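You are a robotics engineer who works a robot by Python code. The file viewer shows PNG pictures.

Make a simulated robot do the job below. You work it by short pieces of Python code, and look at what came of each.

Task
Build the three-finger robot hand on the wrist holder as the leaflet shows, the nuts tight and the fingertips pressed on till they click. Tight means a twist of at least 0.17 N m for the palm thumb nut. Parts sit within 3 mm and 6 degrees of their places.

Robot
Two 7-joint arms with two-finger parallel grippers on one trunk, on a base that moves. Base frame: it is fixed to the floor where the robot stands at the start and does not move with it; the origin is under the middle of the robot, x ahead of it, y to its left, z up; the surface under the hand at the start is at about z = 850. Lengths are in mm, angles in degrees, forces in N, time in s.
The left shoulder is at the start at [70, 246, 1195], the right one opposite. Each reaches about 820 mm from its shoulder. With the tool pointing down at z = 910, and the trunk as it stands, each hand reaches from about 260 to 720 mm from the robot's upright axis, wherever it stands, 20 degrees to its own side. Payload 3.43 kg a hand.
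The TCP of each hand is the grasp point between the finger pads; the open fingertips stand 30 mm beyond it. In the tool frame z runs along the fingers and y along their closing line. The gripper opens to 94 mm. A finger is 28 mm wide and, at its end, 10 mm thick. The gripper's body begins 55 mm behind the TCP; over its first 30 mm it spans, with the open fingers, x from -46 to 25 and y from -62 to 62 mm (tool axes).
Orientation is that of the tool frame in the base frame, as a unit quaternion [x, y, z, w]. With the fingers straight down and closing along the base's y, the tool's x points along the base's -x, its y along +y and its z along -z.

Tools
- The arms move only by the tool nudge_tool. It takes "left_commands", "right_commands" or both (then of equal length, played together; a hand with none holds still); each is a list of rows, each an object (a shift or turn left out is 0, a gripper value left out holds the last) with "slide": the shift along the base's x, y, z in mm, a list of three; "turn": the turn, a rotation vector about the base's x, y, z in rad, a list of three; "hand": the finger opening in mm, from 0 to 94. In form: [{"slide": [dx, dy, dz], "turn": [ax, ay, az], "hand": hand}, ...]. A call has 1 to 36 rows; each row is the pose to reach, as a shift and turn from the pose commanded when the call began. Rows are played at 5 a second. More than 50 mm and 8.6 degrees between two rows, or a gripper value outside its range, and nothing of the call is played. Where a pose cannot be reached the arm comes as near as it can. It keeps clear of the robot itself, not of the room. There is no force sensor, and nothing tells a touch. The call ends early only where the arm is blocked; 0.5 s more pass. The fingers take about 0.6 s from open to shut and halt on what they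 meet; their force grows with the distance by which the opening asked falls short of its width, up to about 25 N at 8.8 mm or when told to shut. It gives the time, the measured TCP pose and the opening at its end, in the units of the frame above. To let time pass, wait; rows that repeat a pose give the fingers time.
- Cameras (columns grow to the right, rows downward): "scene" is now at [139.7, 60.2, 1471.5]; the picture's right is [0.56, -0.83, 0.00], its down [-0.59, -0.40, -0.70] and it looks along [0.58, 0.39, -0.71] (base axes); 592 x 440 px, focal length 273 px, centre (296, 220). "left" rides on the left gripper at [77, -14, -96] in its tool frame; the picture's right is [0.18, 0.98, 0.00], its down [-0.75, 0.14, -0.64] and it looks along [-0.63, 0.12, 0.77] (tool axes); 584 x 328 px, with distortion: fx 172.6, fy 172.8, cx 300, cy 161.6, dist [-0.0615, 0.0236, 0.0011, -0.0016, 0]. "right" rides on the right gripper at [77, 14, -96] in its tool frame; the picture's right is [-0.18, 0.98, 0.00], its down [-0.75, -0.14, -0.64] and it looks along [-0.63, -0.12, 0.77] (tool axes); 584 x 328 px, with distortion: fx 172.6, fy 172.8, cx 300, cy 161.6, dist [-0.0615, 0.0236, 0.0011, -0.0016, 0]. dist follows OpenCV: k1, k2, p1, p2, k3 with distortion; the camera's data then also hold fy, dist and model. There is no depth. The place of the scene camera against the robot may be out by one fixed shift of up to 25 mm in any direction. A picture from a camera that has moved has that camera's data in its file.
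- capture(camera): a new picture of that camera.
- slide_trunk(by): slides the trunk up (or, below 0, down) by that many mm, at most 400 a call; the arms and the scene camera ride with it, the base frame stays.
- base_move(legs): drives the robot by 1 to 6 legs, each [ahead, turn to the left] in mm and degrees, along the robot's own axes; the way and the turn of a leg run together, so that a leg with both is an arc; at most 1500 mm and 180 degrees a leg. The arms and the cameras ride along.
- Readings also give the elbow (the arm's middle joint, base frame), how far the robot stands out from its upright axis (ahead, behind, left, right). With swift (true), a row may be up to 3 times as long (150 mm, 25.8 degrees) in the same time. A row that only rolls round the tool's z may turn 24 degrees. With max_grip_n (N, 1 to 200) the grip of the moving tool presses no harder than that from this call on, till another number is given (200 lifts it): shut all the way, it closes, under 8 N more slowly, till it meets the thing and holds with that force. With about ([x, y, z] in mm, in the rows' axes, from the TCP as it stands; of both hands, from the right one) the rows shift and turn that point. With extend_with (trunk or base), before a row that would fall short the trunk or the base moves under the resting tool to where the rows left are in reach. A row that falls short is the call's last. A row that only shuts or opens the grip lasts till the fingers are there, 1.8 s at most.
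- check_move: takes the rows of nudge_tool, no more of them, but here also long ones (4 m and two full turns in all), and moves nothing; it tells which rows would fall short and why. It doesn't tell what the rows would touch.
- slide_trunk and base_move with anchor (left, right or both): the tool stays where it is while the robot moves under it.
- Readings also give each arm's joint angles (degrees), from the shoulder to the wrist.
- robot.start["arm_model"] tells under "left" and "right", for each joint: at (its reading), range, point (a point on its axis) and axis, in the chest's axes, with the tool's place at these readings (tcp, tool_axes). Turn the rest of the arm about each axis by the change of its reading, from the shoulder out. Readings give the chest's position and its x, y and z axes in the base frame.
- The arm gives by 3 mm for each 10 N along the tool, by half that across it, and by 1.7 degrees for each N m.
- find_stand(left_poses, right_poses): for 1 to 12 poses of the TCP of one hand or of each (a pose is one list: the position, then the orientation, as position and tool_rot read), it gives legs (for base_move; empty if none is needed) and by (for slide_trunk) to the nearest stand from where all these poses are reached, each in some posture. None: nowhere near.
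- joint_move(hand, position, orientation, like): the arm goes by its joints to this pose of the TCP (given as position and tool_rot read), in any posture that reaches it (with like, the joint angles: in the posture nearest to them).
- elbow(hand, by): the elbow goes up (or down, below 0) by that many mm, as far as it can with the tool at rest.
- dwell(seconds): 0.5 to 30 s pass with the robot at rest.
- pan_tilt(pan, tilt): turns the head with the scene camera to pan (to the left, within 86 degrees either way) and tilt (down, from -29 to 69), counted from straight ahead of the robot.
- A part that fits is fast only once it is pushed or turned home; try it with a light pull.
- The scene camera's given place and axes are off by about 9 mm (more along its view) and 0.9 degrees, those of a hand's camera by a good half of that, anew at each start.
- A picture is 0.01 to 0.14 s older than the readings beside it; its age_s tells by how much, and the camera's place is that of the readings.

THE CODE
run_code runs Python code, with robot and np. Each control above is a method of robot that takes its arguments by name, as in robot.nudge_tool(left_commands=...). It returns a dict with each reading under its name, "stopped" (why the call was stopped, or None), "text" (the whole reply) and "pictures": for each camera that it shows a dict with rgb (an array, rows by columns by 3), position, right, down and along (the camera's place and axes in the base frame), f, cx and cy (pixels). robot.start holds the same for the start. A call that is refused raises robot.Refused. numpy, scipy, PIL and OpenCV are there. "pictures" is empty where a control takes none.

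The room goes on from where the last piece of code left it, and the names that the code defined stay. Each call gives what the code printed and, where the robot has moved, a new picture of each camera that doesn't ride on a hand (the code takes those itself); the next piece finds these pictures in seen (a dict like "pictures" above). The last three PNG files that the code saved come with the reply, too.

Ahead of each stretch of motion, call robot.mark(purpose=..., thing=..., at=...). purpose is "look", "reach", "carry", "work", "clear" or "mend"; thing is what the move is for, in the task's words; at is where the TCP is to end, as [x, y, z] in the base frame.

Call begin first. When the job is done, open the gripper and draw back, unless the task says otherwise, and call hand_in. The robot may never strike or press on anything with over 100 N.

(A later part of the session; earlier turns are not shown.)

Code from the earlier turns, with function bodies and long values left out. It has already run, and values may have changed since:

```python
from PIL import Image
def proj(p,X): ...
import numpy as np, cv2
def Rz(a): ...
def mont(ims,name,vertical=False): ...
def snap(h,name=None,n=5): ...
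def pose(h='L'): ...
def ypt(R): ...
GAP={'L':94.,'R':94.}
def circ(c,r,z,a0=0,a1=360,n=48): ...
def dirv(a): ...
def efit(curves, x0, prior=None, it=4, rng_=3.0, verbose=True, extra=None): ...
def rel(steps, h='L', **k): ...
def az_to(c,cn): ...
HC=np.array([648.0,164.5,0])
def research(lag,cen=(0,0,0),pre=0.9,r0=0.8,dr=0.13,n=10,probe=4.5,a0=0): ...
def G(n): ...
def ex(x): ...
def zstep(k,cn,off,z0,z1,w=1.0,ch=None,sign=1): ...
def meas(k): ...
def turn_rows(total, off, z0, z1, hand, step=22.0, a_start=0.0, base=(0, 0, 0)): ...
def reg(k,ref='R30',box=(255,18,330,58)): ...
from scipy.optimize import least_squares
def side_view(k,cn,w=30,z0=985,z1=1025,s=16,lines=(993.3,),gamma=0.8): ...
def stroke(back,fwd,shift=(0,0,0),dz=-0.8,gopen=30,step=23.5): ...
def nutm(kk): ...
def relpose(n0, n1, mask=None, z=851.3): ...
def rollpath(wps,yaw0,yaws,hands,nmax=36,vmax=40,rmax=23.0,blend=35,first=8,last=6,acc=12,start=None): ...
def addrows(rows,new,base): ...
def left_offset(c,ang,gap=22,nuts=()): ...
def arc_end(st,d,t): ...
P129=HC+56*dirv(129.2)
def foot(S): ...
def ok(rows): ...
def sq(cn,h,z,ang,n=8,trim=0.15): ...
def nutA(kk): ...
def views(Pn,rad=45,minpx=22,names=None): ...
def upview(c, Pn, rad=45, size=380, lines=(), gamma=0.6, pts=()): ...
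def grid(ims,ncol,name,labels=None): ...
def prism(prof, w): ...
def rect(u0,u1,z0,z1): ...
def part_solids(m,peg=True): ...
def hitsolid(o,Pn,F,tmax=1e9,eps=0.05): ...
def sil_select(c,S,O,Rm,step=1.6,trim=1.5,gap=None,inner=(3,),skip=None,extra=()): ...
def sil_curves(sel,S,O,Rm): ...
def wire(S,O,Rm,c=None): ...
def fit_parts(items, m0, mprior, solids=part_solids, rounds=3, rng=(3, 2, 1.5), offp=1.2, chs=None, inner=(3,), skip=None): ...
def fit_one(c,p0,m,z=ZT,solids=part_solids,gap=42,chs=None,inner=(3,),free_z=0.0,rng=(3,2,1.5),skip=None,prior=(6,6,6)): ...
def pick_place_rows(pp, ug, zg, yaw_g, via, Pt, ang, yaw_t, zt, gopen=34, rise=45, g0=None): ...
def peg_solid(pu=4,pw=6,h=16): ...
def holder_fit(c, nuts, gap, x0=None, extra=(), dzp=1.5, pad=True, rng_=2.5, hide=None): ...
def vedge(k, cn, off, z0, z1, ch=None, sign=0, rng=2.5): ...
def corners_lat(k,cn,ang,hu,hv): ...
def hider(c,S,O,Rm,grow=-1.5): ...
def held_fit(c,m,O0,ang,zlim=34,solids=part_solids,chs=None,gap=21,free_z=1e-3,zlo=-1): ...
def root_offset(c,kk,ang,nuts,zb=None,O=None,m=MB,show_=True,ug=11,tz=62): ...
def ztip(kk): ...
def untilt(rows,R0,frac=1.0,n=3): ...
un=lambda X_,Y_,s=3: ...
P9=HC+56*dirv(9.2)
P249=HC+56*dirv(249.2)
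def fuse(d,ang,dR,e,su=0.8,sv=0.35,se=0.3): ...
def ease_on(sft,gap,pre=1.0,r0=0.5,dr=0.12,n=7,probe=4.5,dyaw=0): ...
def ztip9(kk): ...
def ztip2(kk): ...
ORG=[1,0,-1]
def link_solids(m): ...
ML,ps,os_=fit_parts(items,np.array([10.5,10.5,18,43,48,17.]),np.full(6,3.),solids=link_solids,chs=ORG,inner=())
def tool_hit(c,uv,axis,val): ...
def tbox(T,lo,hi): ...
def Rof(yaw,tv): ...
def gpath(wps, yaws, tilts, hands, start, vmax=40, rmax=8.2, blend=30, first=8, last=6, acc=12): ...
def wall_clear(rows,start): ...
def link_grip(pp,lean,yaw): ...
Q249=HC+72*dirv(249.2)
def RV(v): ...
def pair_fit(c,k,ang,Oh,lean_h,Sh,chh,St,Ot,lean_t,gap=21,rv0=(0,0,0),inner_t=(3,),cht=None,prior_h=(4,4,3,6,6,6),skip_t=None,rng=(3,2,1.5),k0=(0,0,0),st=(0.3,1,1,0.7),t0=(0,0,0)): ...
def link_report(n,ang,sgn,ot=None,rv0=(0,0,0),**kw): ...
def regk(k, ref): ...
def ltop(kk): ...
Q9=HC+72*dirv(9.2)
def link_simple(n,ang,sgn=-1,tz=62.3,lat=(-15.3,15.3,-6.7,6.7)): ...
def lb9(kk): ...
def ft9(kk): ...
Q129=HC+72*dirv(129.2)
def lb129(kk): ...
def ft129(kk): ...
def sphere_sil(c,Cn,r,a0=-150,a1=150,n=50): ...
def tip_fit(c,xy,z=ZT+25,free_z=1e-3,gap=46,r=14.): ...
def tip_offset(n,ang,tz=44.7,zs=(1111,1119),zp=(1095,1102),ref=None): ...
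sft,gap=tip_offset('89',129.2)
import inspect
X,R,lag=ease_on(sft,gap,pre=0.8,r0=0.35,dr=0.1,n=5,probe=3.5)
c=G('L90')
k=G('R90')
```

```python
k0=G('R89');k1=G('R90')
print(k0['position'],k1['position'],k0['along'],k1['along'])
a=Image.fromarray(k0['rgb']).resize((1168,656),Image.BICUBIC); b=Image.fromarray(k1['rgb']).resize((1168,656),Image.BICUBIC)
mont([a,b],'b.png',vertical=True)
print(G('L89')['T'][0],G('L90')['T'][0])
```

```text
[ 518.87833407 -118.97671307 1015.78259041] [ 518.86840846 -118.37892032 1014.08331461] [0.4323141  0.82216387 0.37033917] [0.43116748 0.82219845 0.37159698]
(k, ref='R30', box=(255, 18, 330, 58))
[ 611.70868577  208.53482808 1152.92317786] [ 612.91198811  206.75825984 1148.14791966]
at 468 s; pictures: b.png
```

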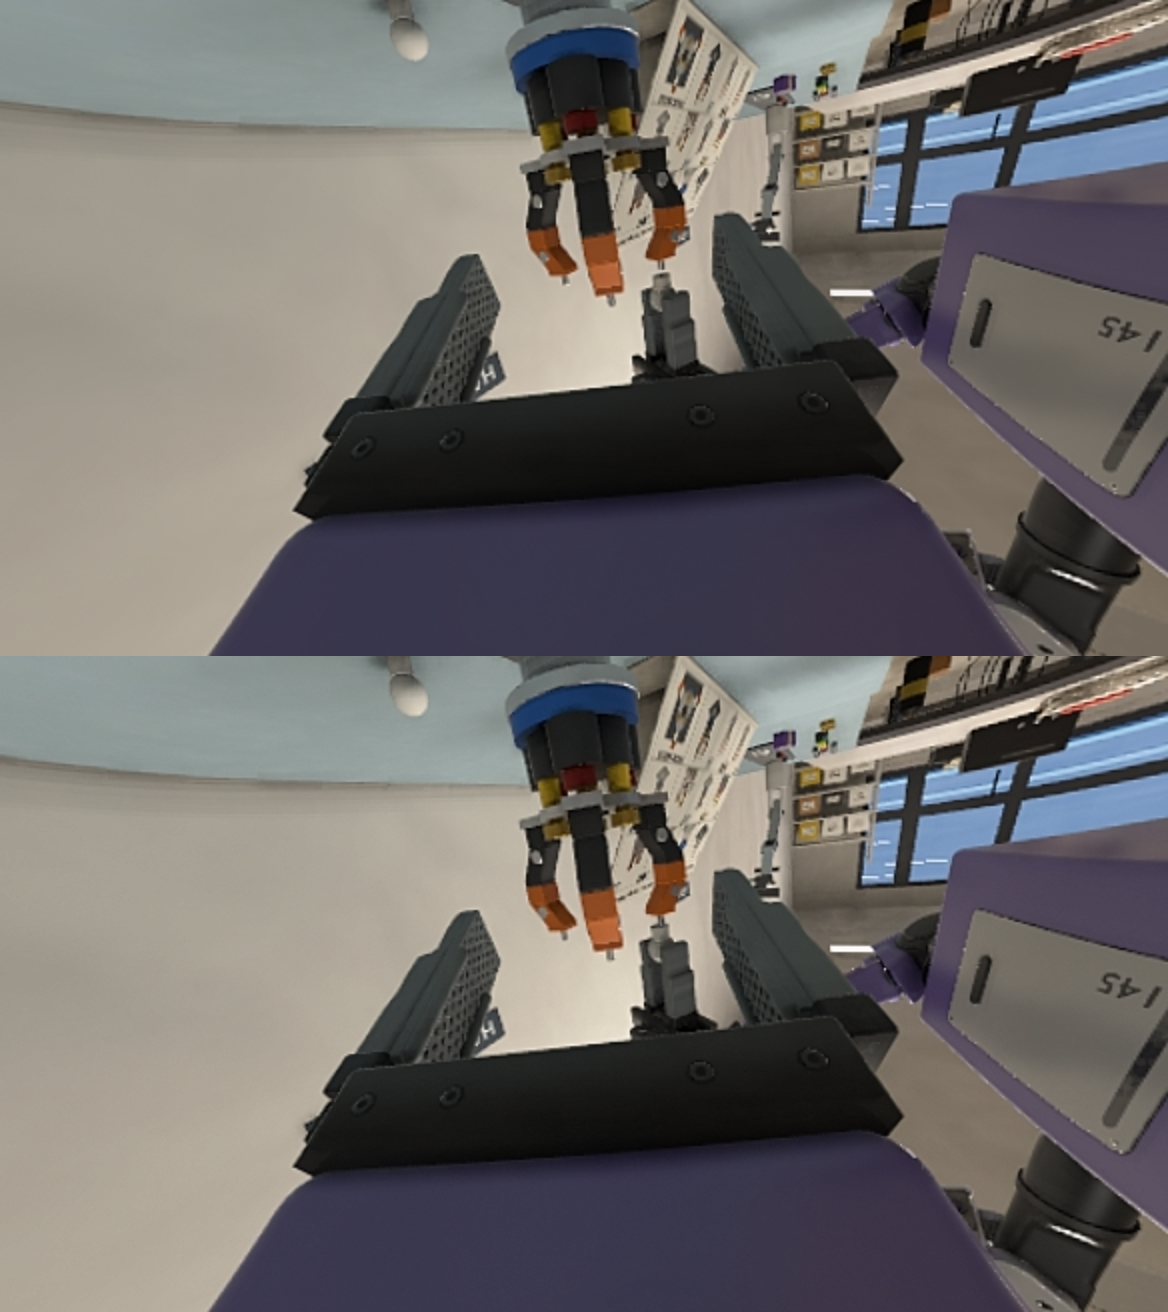

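```python
k0=G('R89'); k1=regk(G('R90'),'R89'); print(k1['sh'])
e=dirv(az_to(k0,P129)+90); f_=dirv(az_to(k0,P129))
for kk,zs,zp in ((k0,(1111,1119),(1095,1102)),(k1,(1105,1113),(1095,1100))):
    sl,sr=vedge(kk,P129,-8,*zs,rng=3.5,sign=-1),vedge(kk,P129,10,*zs,rng=3.5,sign=1); pl,pr_=vedge(kk,P129,-3,*zp,rng=2.5,sign=-1),vedge(kk,P129,3.2,*zp,rng=2.5,sign=1)
    print('stem',sl,sr,(sl+sr)/2,'pin',pl,pr_,(pl+pr_)/2)
    print(' stem bottom L/R',[round(zstep(kk,P129,o,1098,1112,1.2,None,-1),2) for o in (-5.5,7)],' finger end',[round(zstep(kk,P129,o,1112,1135,2,None,-1),2) for o in (-19,18)],'link top',[round(zstep(kk,P129,o,1084,1097,2,None,1),2) for o in (-9,9)])
def own_link(c,ang,gap,tz=44.7):
    X,R=c['T']; u=dirv(ang); Q=HC+72*u
    Bc=X+R@[0,0.35,19]; Sb=X+R@[0,0.35,tz]; o=c['position']
    def hid(Pw):
        dd=Pw-o; dd/=np.linalg.norm(dd,axis=1)[:,None]; out=np.zeros(len(Pw),bool)
        for Cn,r in ((Bc,15.5),(Sb,10.5),((Sb+Bc)/2,11)): out|=np.linalg.norm(np.cross(dd,Cn-o),axis=1)<r
        return out
    zl=Sb[2]-gap-11-45
    xl=fit_one(c,np.r_[Q[:2],ang+180],ML,z=zl,solids=link_solids,chs=ORG,inner=(),gap=24,skip=lambda Pn,Pw:hid(Pw),prior=(4,4,0.5),rng=(3.5,2.5,1.5))
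    a=az_to(c,Sb); xs=efit(lambda y:[(c,circ(y,8.5,Sb[2],a-50,a+50,16),{'ch':ORG})],Sb[:2],prior=[1.0,1.0],rng_=2.5)
    pin=xl[:2]+16*dirv(xl[2])[:2]; d=pin-xs; print('own: stem in tool',((np.r_[xs,Sb[2]]-X)@R).round(2),'shift',d.round(2),'tool x %.2f y %.2f'%(d@R[:2,0],d@R[:2,1]))
    return d,upview(c,np.r_[(HC+56*u)[:2],1100],45,700,gamma=0.8,lines=wire(link_solids(ML),np.r_[xl[:2],zl],Rz(xl[2]),c)+[circ(xs,8.5,Sb[2]),circ(pin,3,zl+45)])
d,im=own_link(G('L90'),129.2,0)
mont([im,side_view(k0,P129,w=25,z0=1075,z1=1140,s=11,lines=()),side_view(k1,P129,w=25,z0=1075,z1=1140,s=11,lines=())],'a.png')
```

```text
[-0.32135533 -0.07076954]
stem -8.193816118716931 9.778202839289628 0.7921933602863485 pin -3.358366846295947 3.2378147496476086 -0.06027604832416911
 stem bottom L/R [np.float64(1106.79), np.float64(1107.49)]  finger end [np.float64(1127.48), np.float64(1121.05)] link top [np.float64(1092.06), np.float64(1092.07)]
stem -7.671276214072376 10.571448026628705 1.4500859062781646 pin -3.9848177528828783 2.3859796006337985 -0.7994190761245399
 stem bottom L/R [np.float64(1102.22), np.float64(1102.2)]  finger end [np.float64(1121.59), np.float64(1115.88)] link top [np.float64(1091.49), np.float64(1090.5)]
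fit [601.26 220.67 308.76   0.  ] med|r| px 0.16 n 112
fit [612.84 206.79] med|r| px 0.18 n 18
own: stem in tool [ 0.2  -0.12 44.7 ] shift [-1.56  1.4 ] tool x 2.08 y -0.31
at 468 s; pictures: a.png
```

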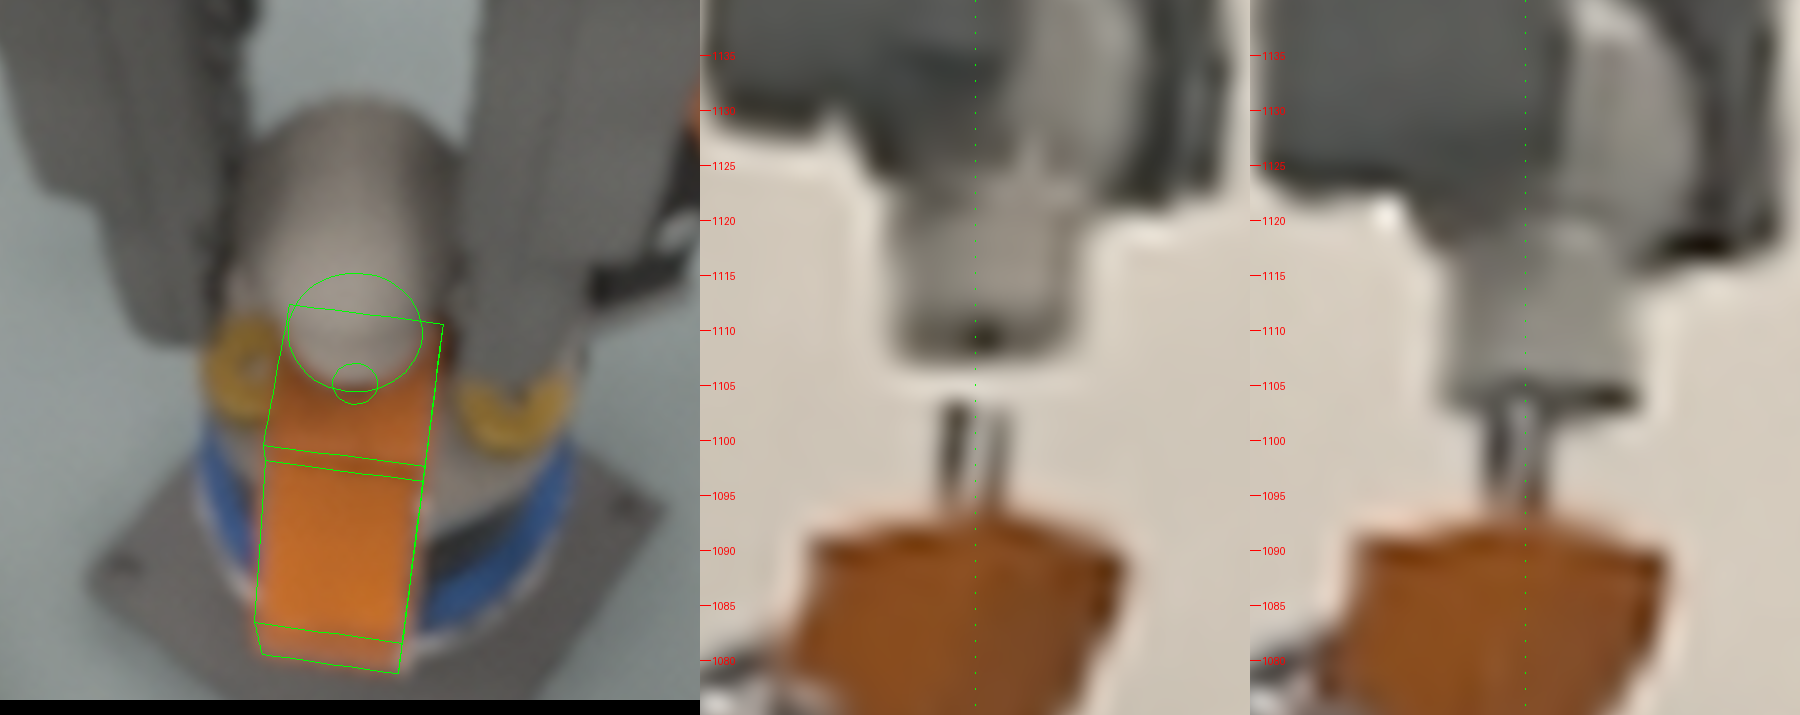

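```python
robot.mark(purpose='mend',thing='white fingertip',at=[611.2,209.5,1148.8])
X,R=rel([([0,0,3.0],0),([0,0,5.0],0)])
snap('L','L91',2); snap('R','R91',2)
k1=regk(G('R91'),'R89'); print(k1['sh'])
def wm(kk,Pp_,zs=(1106,1114),zp=(1095,1100.5),o0=1):
    sl,sr=vedge(kk,Pp_,o0-9,*zs,rng=3.5,sign=-1),vedge(kk,Pp_,o0+9,*zs,rng=3.5,sign=1); pl,pr_=vedge(kk,Pp_,-3.4,*zp,rng=2.5,sign=-1),vedge(kk,Pp_,3.0,*zp,rng=2.5,sign=1)
    print('stem %.2f %.2f c %.2f | pin %.2f %.2f c %.2f | shift along e %.2f'%(sl,sr,(sl+sr)/2,pl,pr_,(pl+pr_)/2,(pl+pr_-sl-sr)/2))
    return (pl+pr_-sl-sr)/2
se=wm(k1,P129)
print(' stem bottom L/R',[round(zstep(k1,P129,o,1098,1112,1.2,None,-1),2) for o in (-5.5,7)],' finger end',[round(zstep(k1,P129,o,1112,1135,2,None,-1),2) for o in (-19,18)],'link top',[round(zstep(k1,P129,o,1084,1097,2,None,1),2) for o in (-9,9)])
d,im=own_link(G('L91'),129.2,1.3)
mont([im,side_view(k0,P129,w=25,z0=1075,z1=1140,s=11,lines=()),side_view(k1,P129,w=25,z0=1075,z1=1140,s=11,lines=())],'a.png')
```

```text
t 468.5 stopped None | TCP [ 611.88  208.53 1148.18] (-50.55, [-0.04, 0.2]) gap 25.8 | q [123.3, 5.4, 65.6, 85.8, -27.7, -89.6, 50.7] elbow [502.3, 521.4, 1406.7] chest [156.5, 311.0, 1256.9]
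[-0.11856797  0.0719101 ]
stem -8.81 9.02 c 0.11 | pin -2.56 1.11 c -0.72 | shift along e -0.83
 stem bottom L/R [np.float64(1102.29), np.float64(1102.33)]  finger end [np.float64(1121.86), np.float64(1116.23)] link top [np.float64(1092.17), np.float64(1090.65)]
fit [600.67 221.98 308.68   0.  ] med|r| px 0.16 n 110
fit [611.84 208.79] med|r| px 0.15 n 18
own: stem in tool [ 0.09  0.05 44.7 ] shift [-1.17  0.7 ] tool x 1.28 y -0.46
at 469 s; pictures: scene, a.png
```

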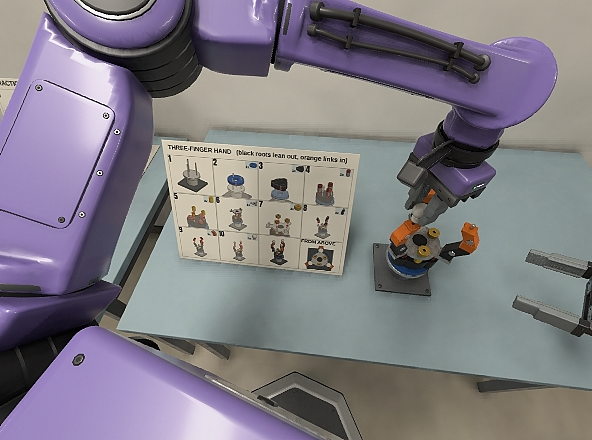

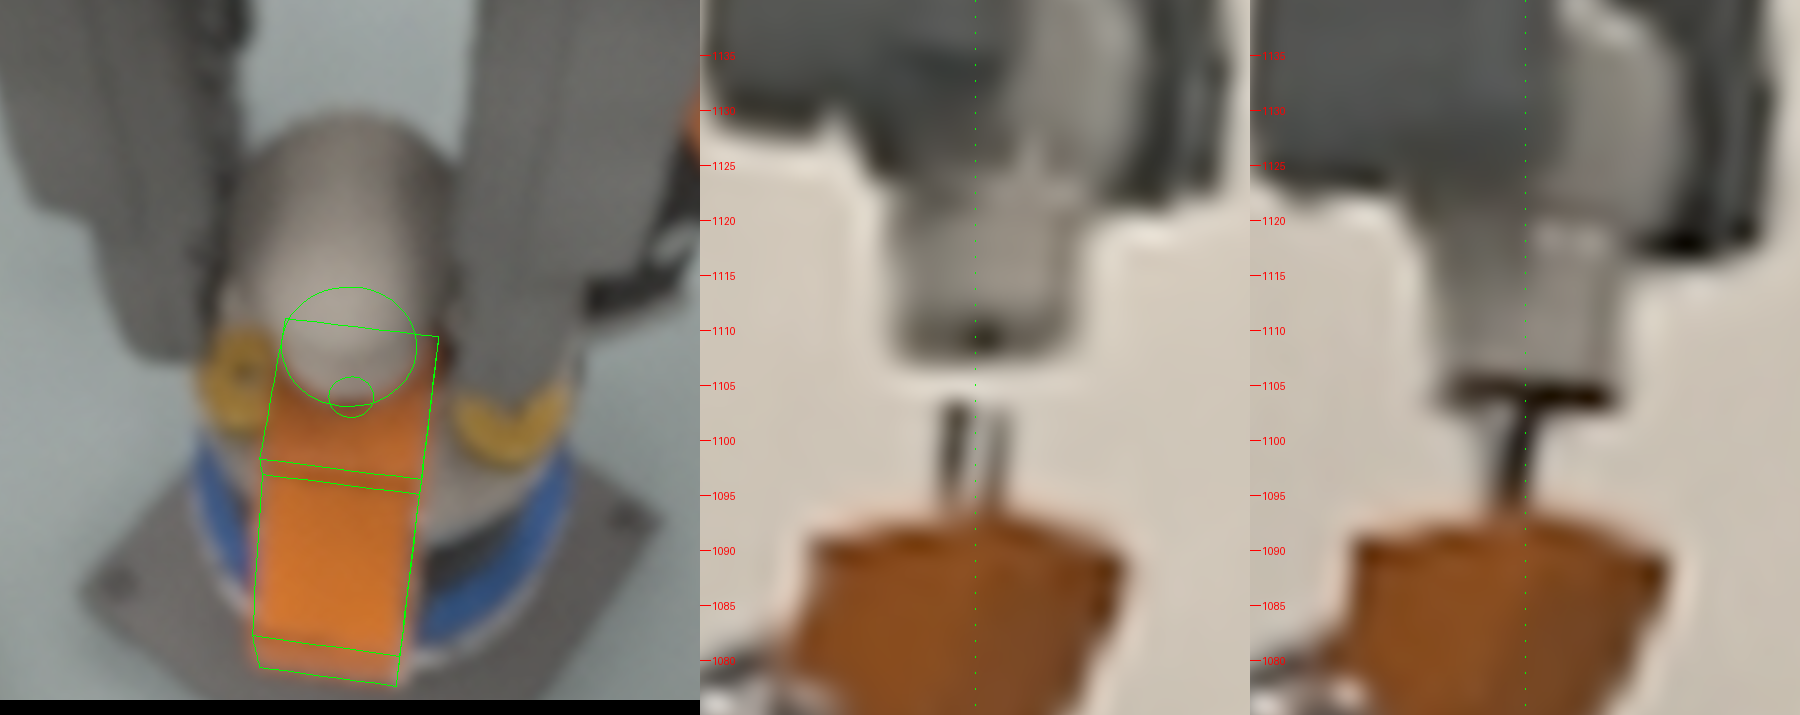

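```python
X,R=rel([([-0.6,0.35,0.8],0),([-1.1,0.65,0.8],0)])
snap('L','L92',2); snap('R','R92',2)
k1=regk(G('R92'),'R89'); print(k1['sh'])
se=wm(k1,P129,o0=-0.5)
print(' stem bottom L/R',[round(zstep(k1,P129,o,1098,1112,1.2,None,-1),2) for o in (-6.5,6)],' finger end',[round(zstep(k1,P129,o,1112,1135,2,None,-1),2) for o in (-20,17)],'link top',[round(zstep(k1,P129,o,1084,1097,2,None,1),2) for o in (-9,9)])
d,im=own_link(G('L92'),129.2,1.2)
mont([im,side_view(k0,P129,w=25,z0=1075,z1=1140,s=11,lines=()),side_view(k1,P129,w=25,z0=1075,z1=1140,s=11,lines=())],'a.png')
```

```text
t 469.4 stopped None | TCP [ 610.97  208.31 1149.34] (-50.57, [-0.03, 0.14]) gap 25.8 | q [122.5, 6.1, 66.7, 86.2, -28.6, -90.6, 51.7] elbow [507.2, 523.8, 1403.3] chest [157.0, 310.7, 1258.9]
[-0.01846476 -0.10833985]
stem -9.50 7.50 c -1.00 | pin -3.39 3.04 c -0.17 | shift along e 0.83
 stem bottom L/R [np.float64(1104.42), np.float64(1103.7)]  finger end [np.float64(1123.2), np.float64(1118.14)] link top [np.float64(1091.91), np.float64(1090.79)]
fit [601.3  221.01 308.4    0.  ] med|r| px 0.18 n 121
fit [611.07 208.22] med|r| px 0.08 n 18
own: stem in tool [-2.30e-01 -3.00e-02  4.47e+01] shift [0.17 0.25] tool x 0.09 y 0.29
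at 469 s; pictures: scene, a.png
```

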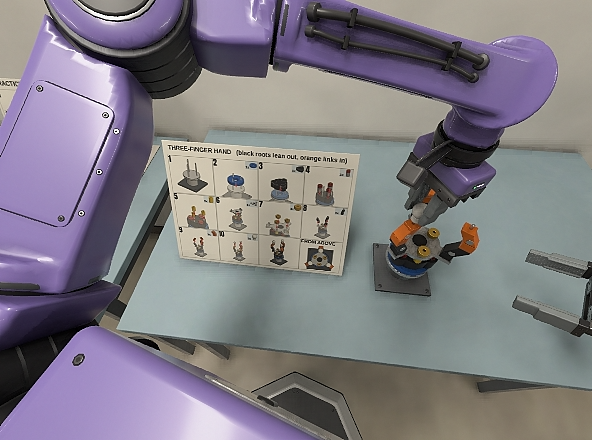

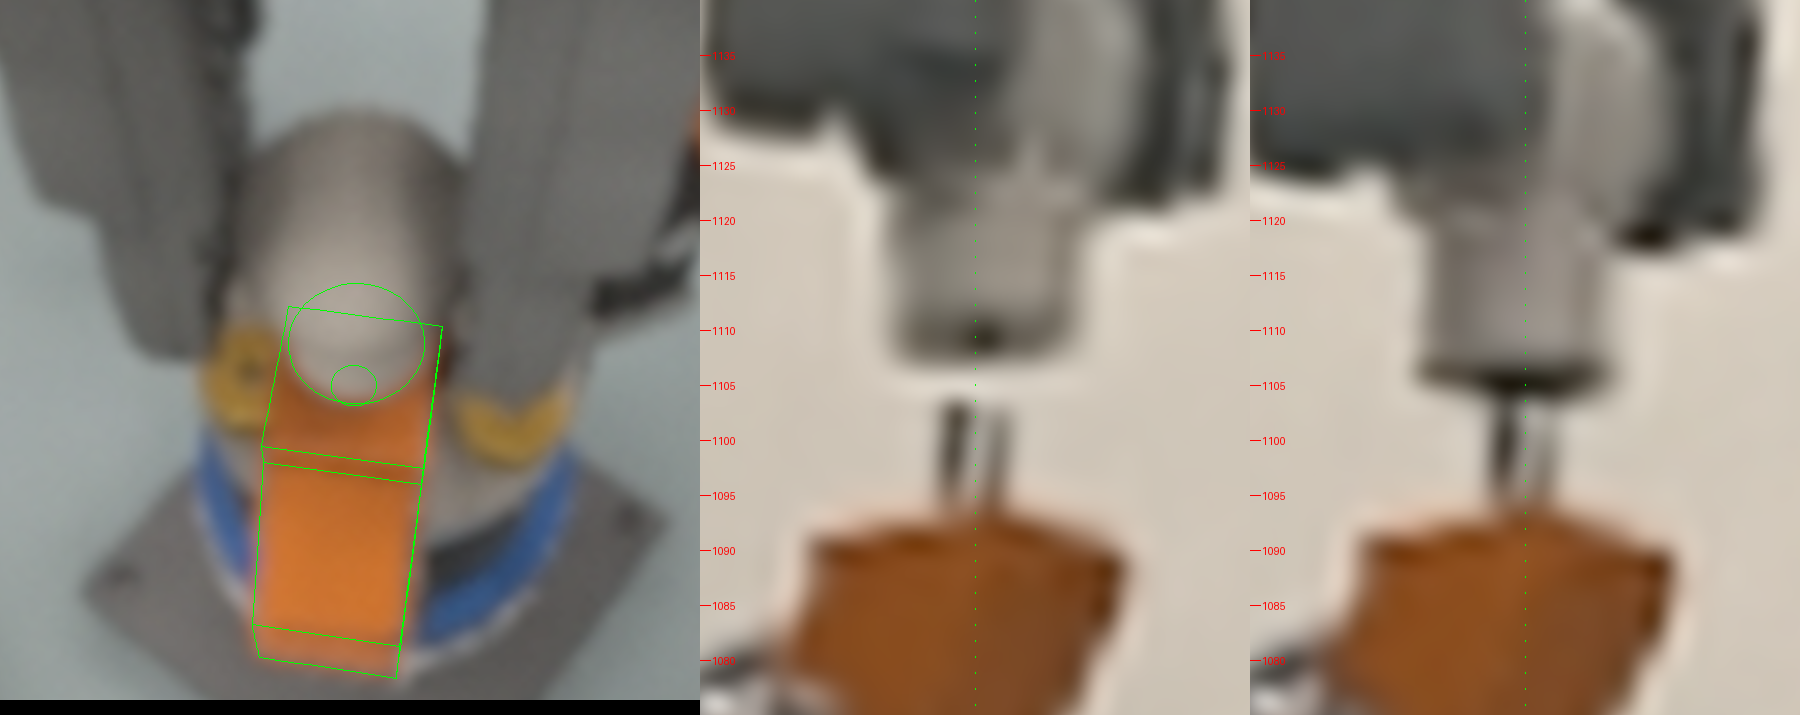

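```python
for n in ('90','91','92'):
    print(n,'base',reg(G('R'+n),'R89',(255,18,330,58))['sh'].round(2),'other links',reg(G('R'+n),'R89',(260,105,315,155))['sh'].round(2),'this link',reg(G('R'+n),'R89',(320,100,346,131))['sh'].round(2),'hand',reg(G('R'+n),'R89',(316,152,352,178))['sh'].round(2))
ims=[]
for n in ('89','90','91','92'):
    ims.append(Image.fromarray(G('R'+n)['rgb'][118:158,315:345]).resize((450,600),Image.NEAREST))
mont(ims,'a.png')
```

```text
90 base [-0.32 -0.07] other links [-0.38 -0.07] this link [-0.01 -0.25] hand [-0.58 -2.71]
91 base [-0.12  0.07] other links [-0.07  0.07] this link [ 0.16 -0.02] hand [-0.04 -2.1 ]
92 base [-0.02 -0.11] other links [-0.   -0.11] this link [ 0.01 -0.08] hand [ 0.58 -2.55]
at 469 s; pictures: a.png
```

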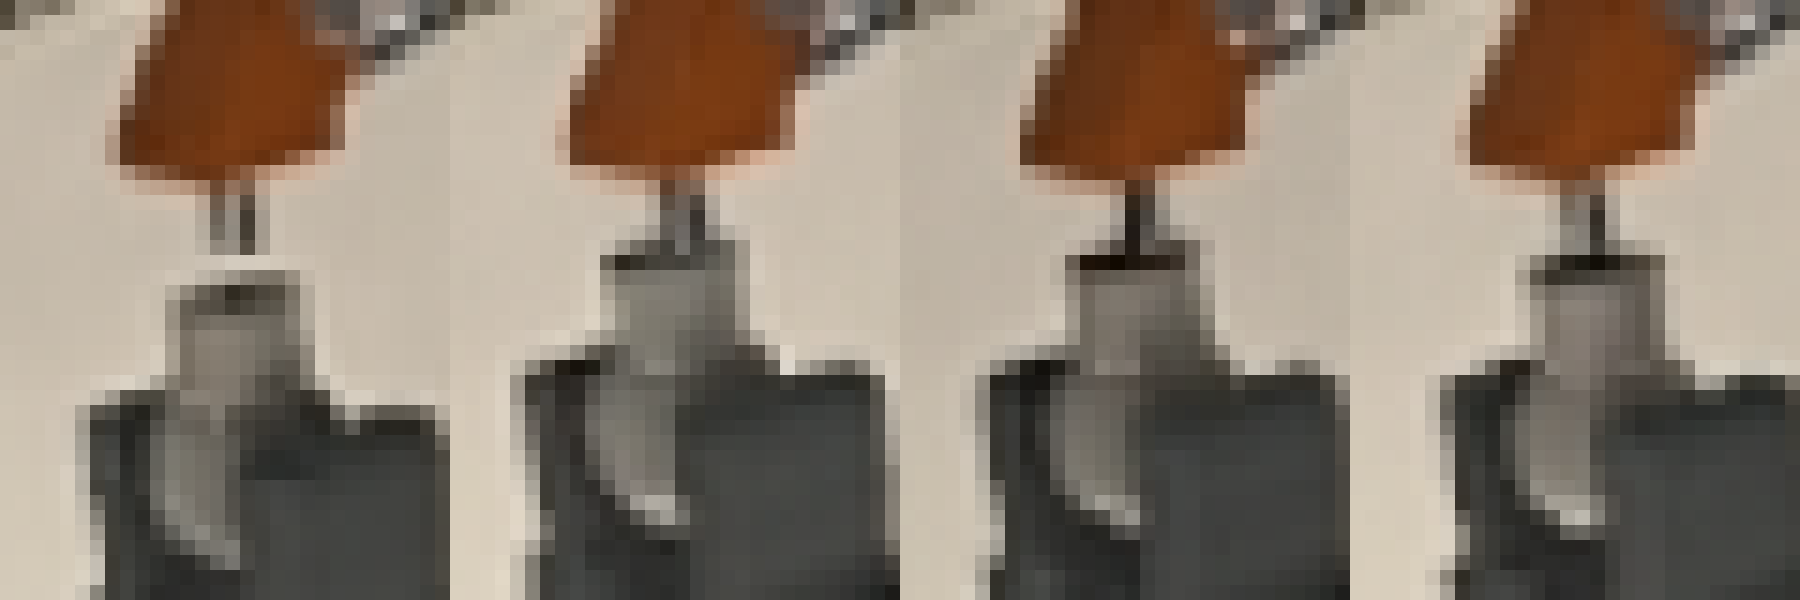

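```python
robot.mark(purpose='carry',thing='white fingertip',at=[611.5,208.5,1144.5])
cen=np.array([0.37,0.09,0]); gp=1.6; z=-(gp+0.7)
steps=[(cen+[0.15,-0.2,-gp+0.2],0),(cen+[0,0,z],0)]+[(cen+(0.45+0.09*i)*dirv(20+72*i)+[0,0,z],0) for i in range(10)]+[(cen+[0,0,z-0.3],0),(cen+[-0.1,0.2,-gp-3.0],0)]
X,R=rel(steps)
snap('L','L93',2); snap('R','R93',2)
def wreg(n,ref='R89',hb=(316,152,352,178),lb=(320,100,346,131)):
    b=reg(G('R'+n),ref,(260,105,315,155))['sh']; l=reg(G('R'+n),ref,lb)['sh']; h=reg(G('R'+n),ref,hb)['sh']
    print('link px',(l-b).round(2),'hand px',(h-b).round(2))
wreg('93')
k1=regk(G('R93'),'R89')
print(' stem bottom L/R',[round(zstep(k1,P129,o,1095,1108,1.2,None,-1),2) for o in (-6.5,6)],' finger end',[round(zstep(k1,P129,o,1108,1130,2,None,-1),2) for o in (-20,17)])
d,im=own_link(G('L93'),129.2,0)
mont([im,side_view(regk(G('R90'),'R89'),P129,w=25,z0=1075,z1=1140,s=11,lines=()),side_view(k1,P129,w=25,z0=1075,z1=1140,s=11,lines=())],'a.png')
```

```text
t 472.6 stopped None | TCP [ 612.75  208.15 1144.55] (-50.59, [-0.04, 0.12]) gap 25.8 | q [122.2, 5.8, 66.3, 86.1, -28.9, -89.9, 51.4] elbow [504.3, 518.3, 1403.4] chest [156.9, 310.7, 1258.9]
link px [0.07 0.02] hand px [ 0.19 -3.15]
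 stem bottom L/R [np.float64(1099.54), np.float64(1099.58)]  finger end [np.float64(1118.7), np.float64(1113.4)]
fit [603.14 220.13 308.93   0.  ] med|r| px 0.18 n 100
fit [612.99 207.98] med|r| px 0.14 n 18
own: stem in tool [-3.90e-01  4.00e-02  4.47e+01] shift [ 0.2  -0.29] tool x -0.35 y -0.03
at 473 s; pictures: scene, a.png
```

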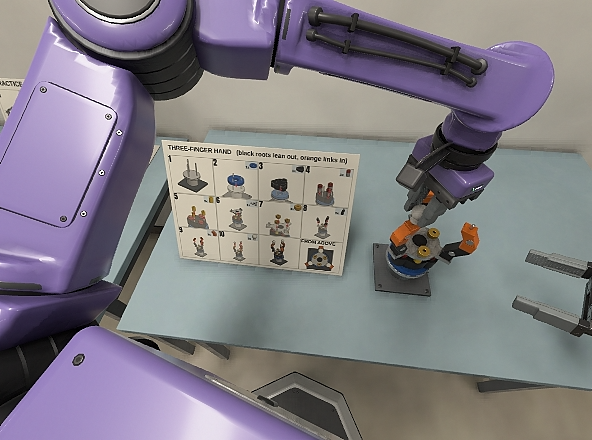

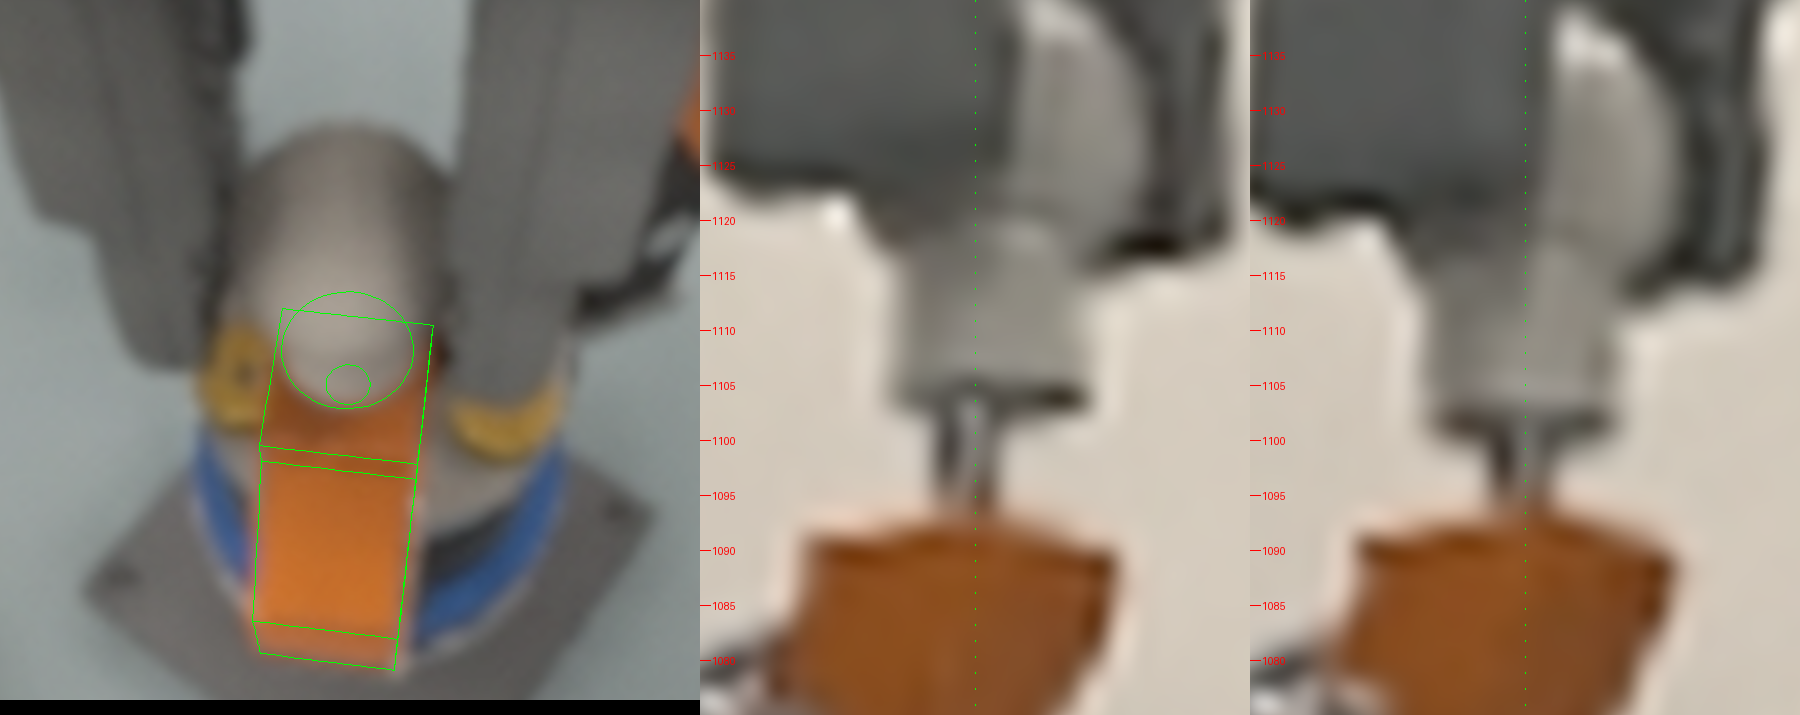

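```python
robot.mark(purpose='work',thing='white fingertip',at=[611.5,208.5,1136.5])
X,R=rel([([0,0,-3],0),([0,0,-6.5],0),([-0.1,0.15,-9.5],0),([-0.3,0.5,-11.5],0),([-0.5,0.8,-13],0)])
snap('L','L94',2); snap('R','R94',2)
wreg('94')
k1=regk(G('R94'),'R89')
print(' finger end',[round(zstep(k1,P129,o,1100,1122,2,None,-1),2) for o in (-20,17)])
mont([upview(G('L94'),np.r_[P129[:2],1100],45,700,gamma=0.8),side_view(regk(G('R93'),'R89'),P129,w=25,z0=1065,z1=1130,s=11,lines=()),side_view(k1,P129,w=25,z0=1065,z1=1130,s=11,lines=())],'a.png')
```

```text
t 473.7 stopped None | TCP [ 612.14  210.74 1137.07] (-50.53, [0.22, 0.19]) gap 25.8 | q [121.7, 5.8, 65.6, 86.7, -30.2, -88.3, 51.1] elbow [507.4, 519.1, 1403.0] chest [155.9, 311.1, 1257.5]
link px [ 0.24 -0.  ] hand px [ 0.13 -8.03]
 finger end [np.float64(1108.8), np.float64(1104.01)]
at 474 s; pictures: scene, a.png
```

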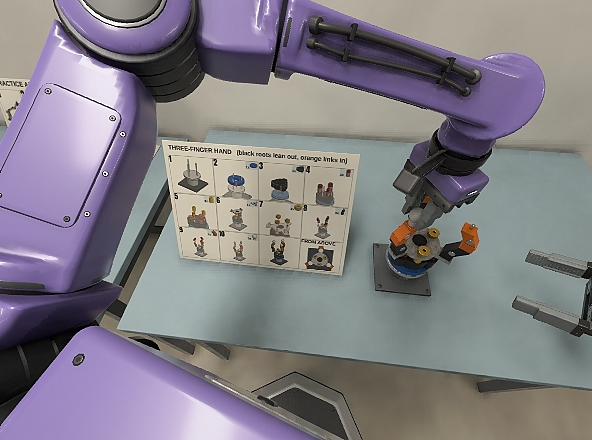

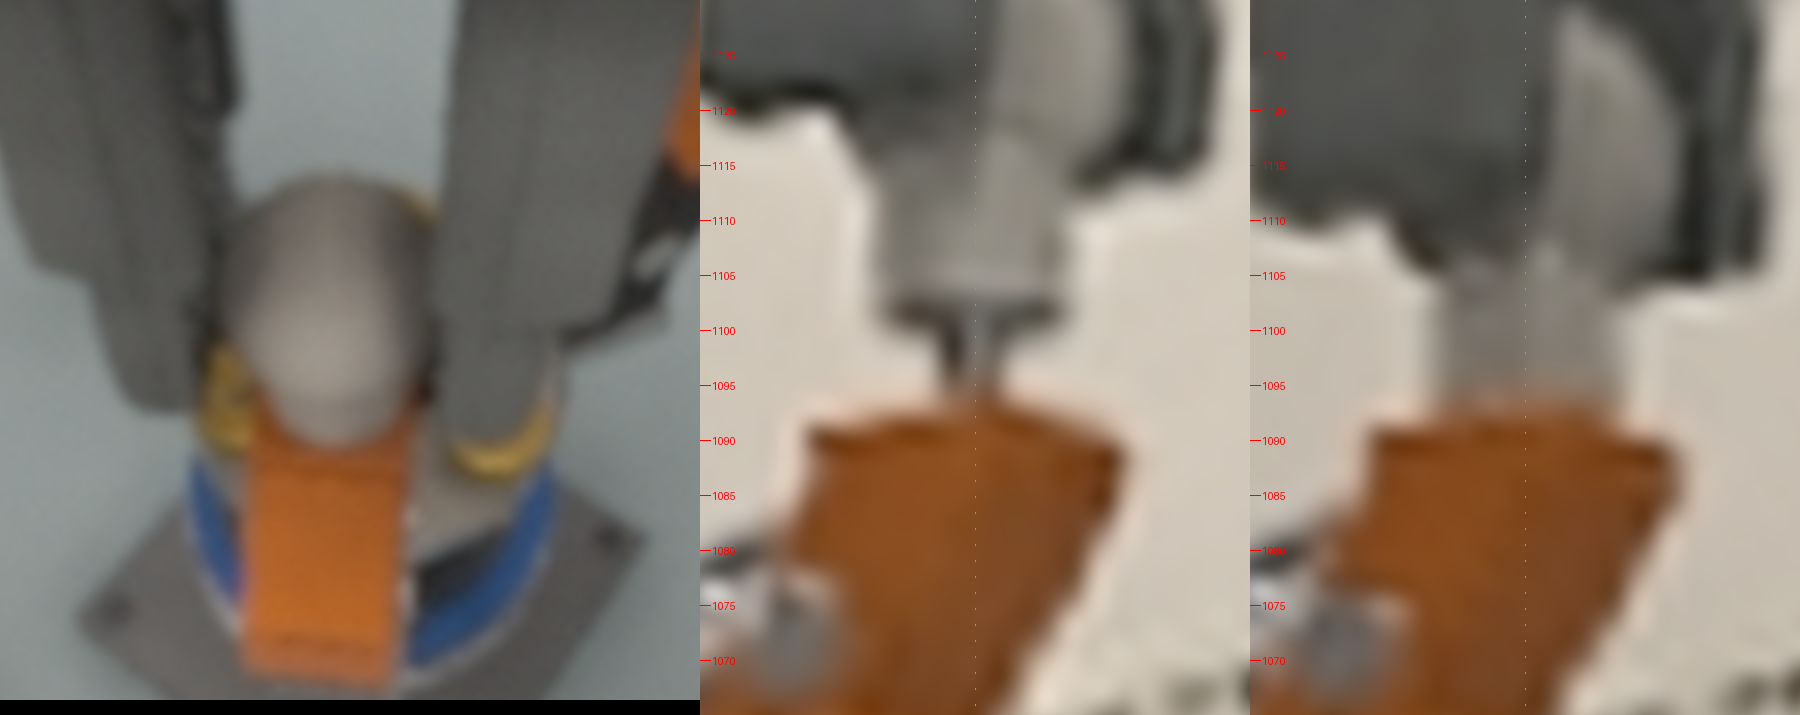

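```python
X,R=rel([([0,0,-2.5],0),([0,0,-5.5],0)])
snap('L','L95',2); snap('R','R95',2)
wreg('95',ref='R94',hb=(316,142,352,170),lb=(320,100,346,128))
k1=regk(G('R95'),'R89')
print(' finger end',[round(zstep(k1,P129,o,1098,1120,2,None,-1),2) for o in (-20,17)])
for nm,bx in (('ball',(296,150,330,200)),):
    pass
c0,c1=G('L94'),G('L95')
print(proj(c0,[c0['T'][0]+c0['T'][1]@[0,0.35,19],c0['T'][0]+c0['T'][1]@[0,0.35,44.7]]))
c1v=dict(c0); c1v['rgb']=c1['rgb']
mont([upview(c0,np.r_[P129[:2],1100],40,600,gamma=0.8),upview(c1v,np.r_[P129[:2],1100],40,600,gamma=0.8),side_view(k1,P129,w=25,z0=1070,z1=1125,s=11,lines=())],'a.png')
```

```text
t 474.5 stopped None | TCP [ 612.84  208.82 1134.95] (-50.45, [0.66, -0.17]) gap 25.8 | q [121.7, 5.8, 65.4, 86.8, -30.7, -87.7, 51.0] elbow [507.3, 519.9, 1401.6] chest [155.1, 310.7, 1258.8]
link px [ 0.29 -0.22] hand px [-0.08  0.34]
 finger end [np.float64(1108.64), np.float64(1103.68)]
[[293.25395145 137.81322018]
 [293.85566866 123.33491438]]
at 474 s; pictures: scene, a.png
```

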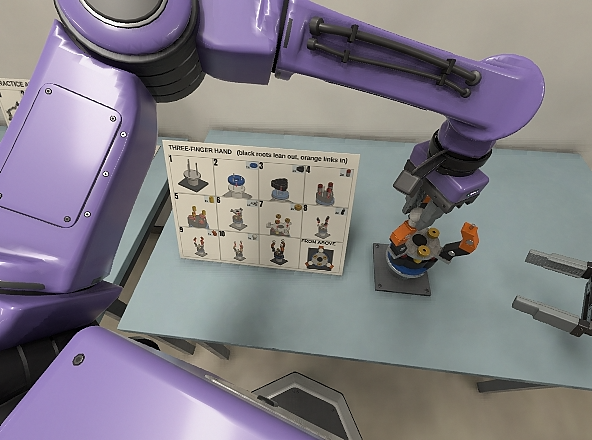

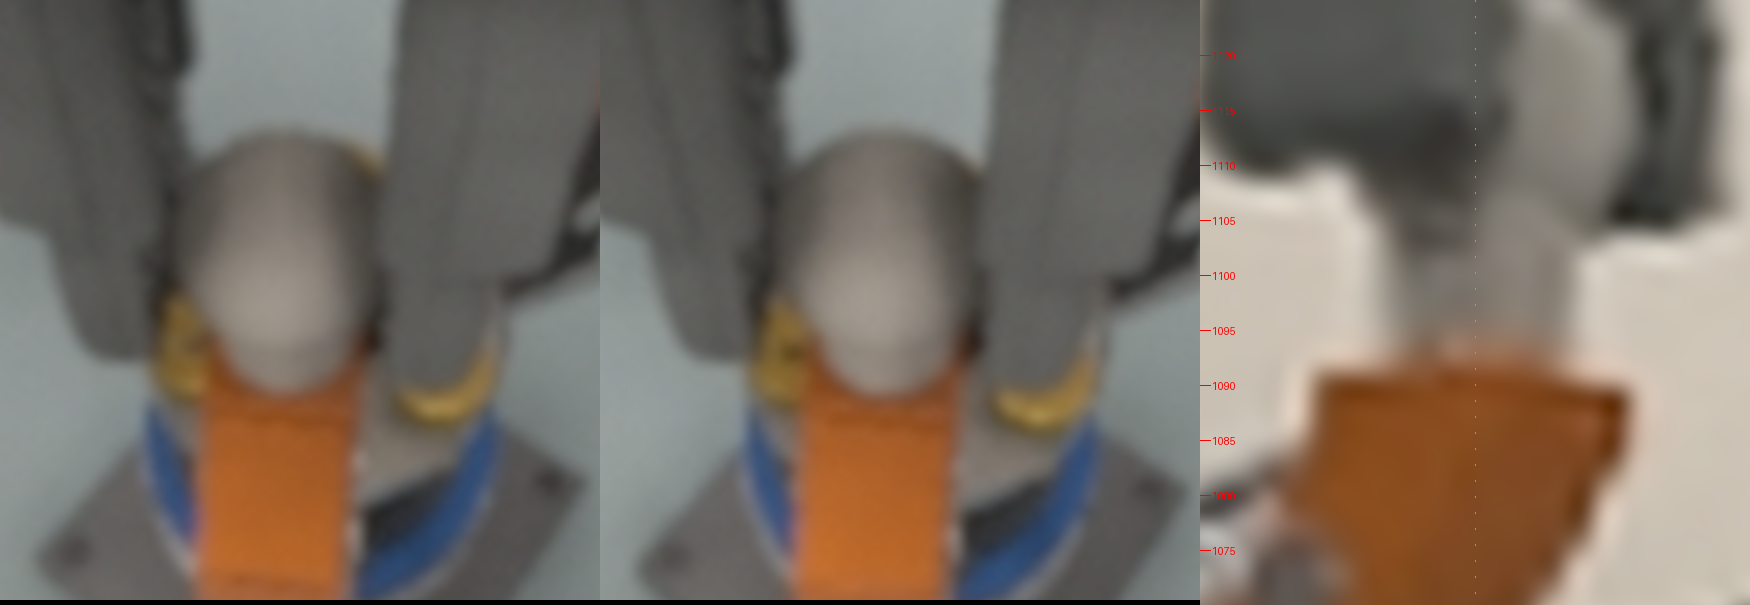

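```python
robot.mark(purpose='work',thing='white fingertip',at=[611.5,208.5,1138.5])
X,R=rel([([0.2,-0.3,4],0),([0.5,-0.8,8.5],0),([0.5,-0.8,12],0)])
snap('L','L96',2); snap('R','R96',2)
wreg('96',ref='R94',hb=(316,142,352,170),lb=(320,100,346,128))
print('root',(reg(G('R96'),'R94',(318,72,338,98))['sh']-reg(G('R96'),'R94',(260,105,315,155))['sh']).round(2))
k1=regk(G('R96'),'R89')
print(' finger end',[round(zstep(k1,P129,o,1098,1120,2,None,-1),2) for o in (-20,17)])
c0,c1=G('L94'),G('L96')
c1v=dict(c0); c1v['rgb']=c1['rgb']
mont([upview(c1v,np.r_[P129[:2],1100],40,600,gamma=0.8),side_view(regk(G('R94'),'R89'),P129,w=35,z0=985,z1=1125,s=7,lines=()),side_view(k1,P129,w=35,z0=985,z1=1125,s=7,lines=())],'a.png')
```

```text
t 475.5 stopped None | TCP [ 611.72  208.54 1138.63] (-50.53, [0.09, 0.2]) gap 25.8 | q [122.2, 5.7, 65.4, 86.6, -29.6, -88.3, 50.8] elbow [505.8, 520.1, 1404.7] chest [156.3, 310.6, 1257.5]
link px [-0.13 -0.04] hand px [-0.38  0.39]
root [-0.11  0.24]
 finger end [np.float64(1110.71), np.float64(1105.48)]
at 476 s; pictures: scene, a.png
```

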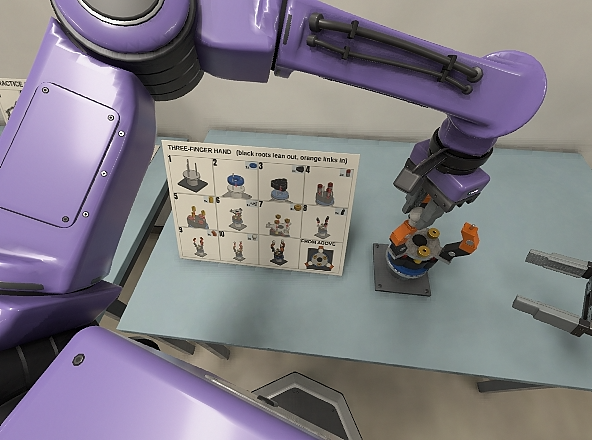

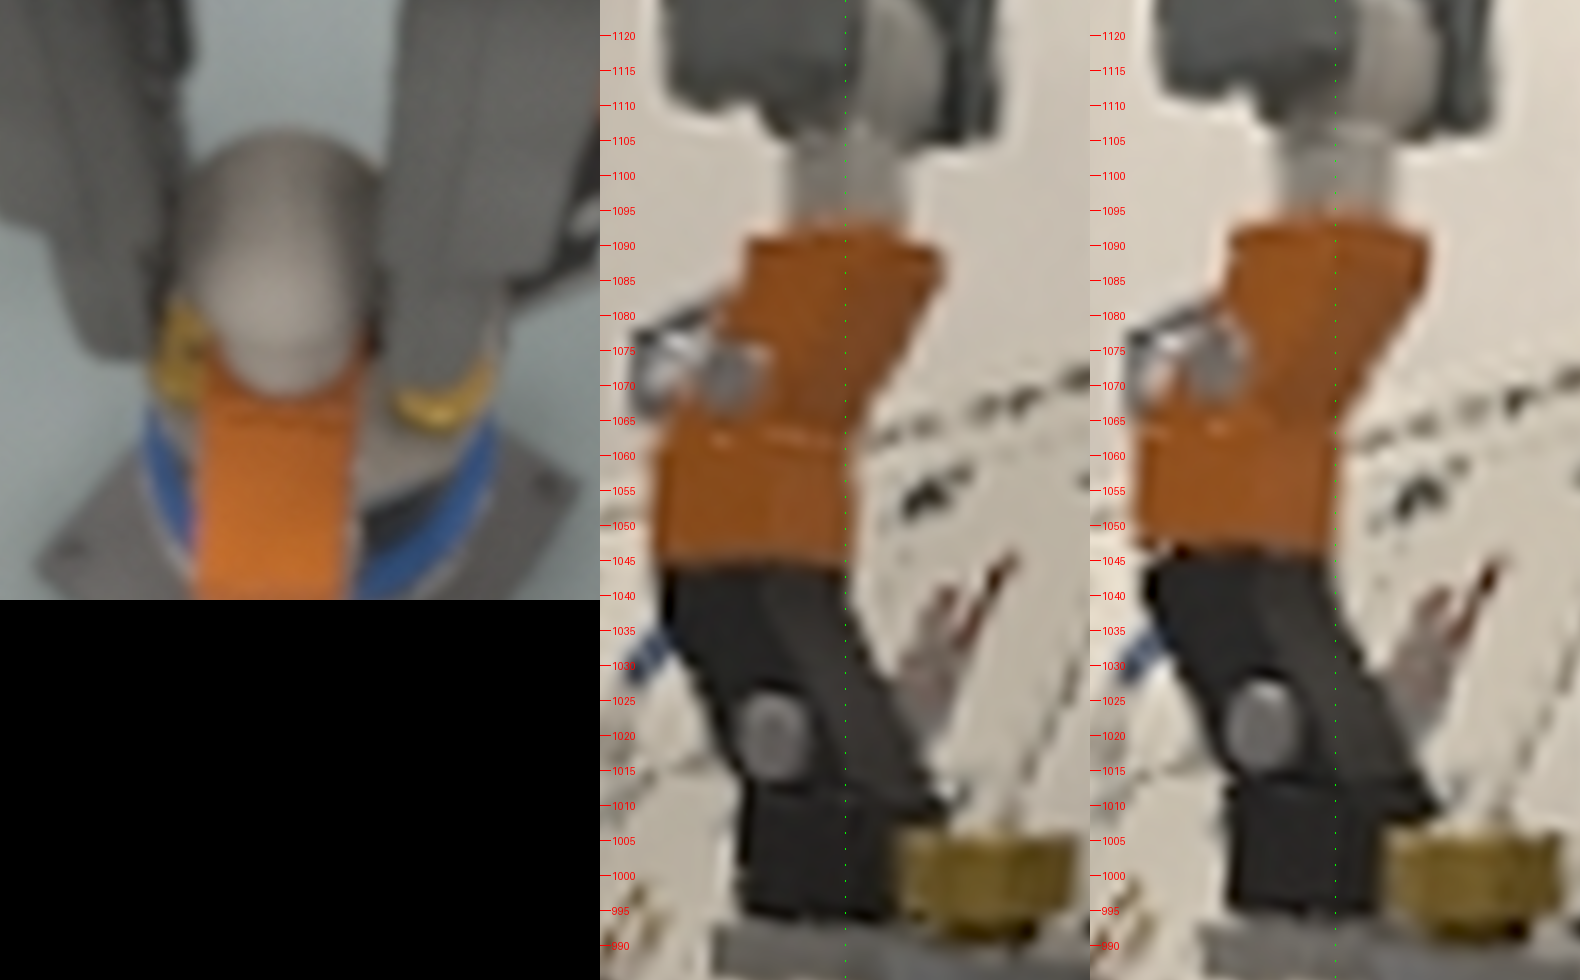

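```python
def regL(n,ref,box,ch=None):
    from scipy.ndimage import map_coordinates,gaussian_filter
    x0,y0,x1,y1=box; w=np.array([1/3,1/3,1/3] if ch is None else ch,float)
    a=gaussian_filter(G('L'+ref)['rgb'].astype(float)@w,0.6); b=gaussian_filter(G('L'+n)['rgb'].astype(float)@w,0.6)
    ys,xs=np.mgrid[y0:y1,x0:x1]; A=a[ys,xs].ravel()
    return least_squares(lambda d:d[2]*map_coordinates(b,[ys.ravel()+d[1],xs.ravel()+d[0]],order=3)+d[3]-A,[0,0,1,0],loss='soft_l1',f_scale=5).x[:2].round(2)
ims=[Image.fromarray(G('L'+n)['rgb'][60:170,255:330]).resize((450,660),Image.BICUBIC) for n in ('93','94','95','96')]
mont(ims,'a.png')
for n in ('93','95','96'):
    print(n,'link',regL(n,'94',(286,82,302,116),ORG),'stem end',regL(n,'94',(287,111,301,122),ORG),'ball top',regL(n,'94',(284,146,302,158)))
```

```text
93 link [ 0.43 -2.69] stem end [0.91 0.33] ball top [ 0.17 -0.05]
95 link [ 0.26 -0.96] stem end [ 0.03 -0.59] ball top [ 0.34 -0.02]
96 link [ 0.37 -1.07] stem end [ 0.09 -0.67] ball top [0.18 0.04]
at 476 s; pictures: a.png
```

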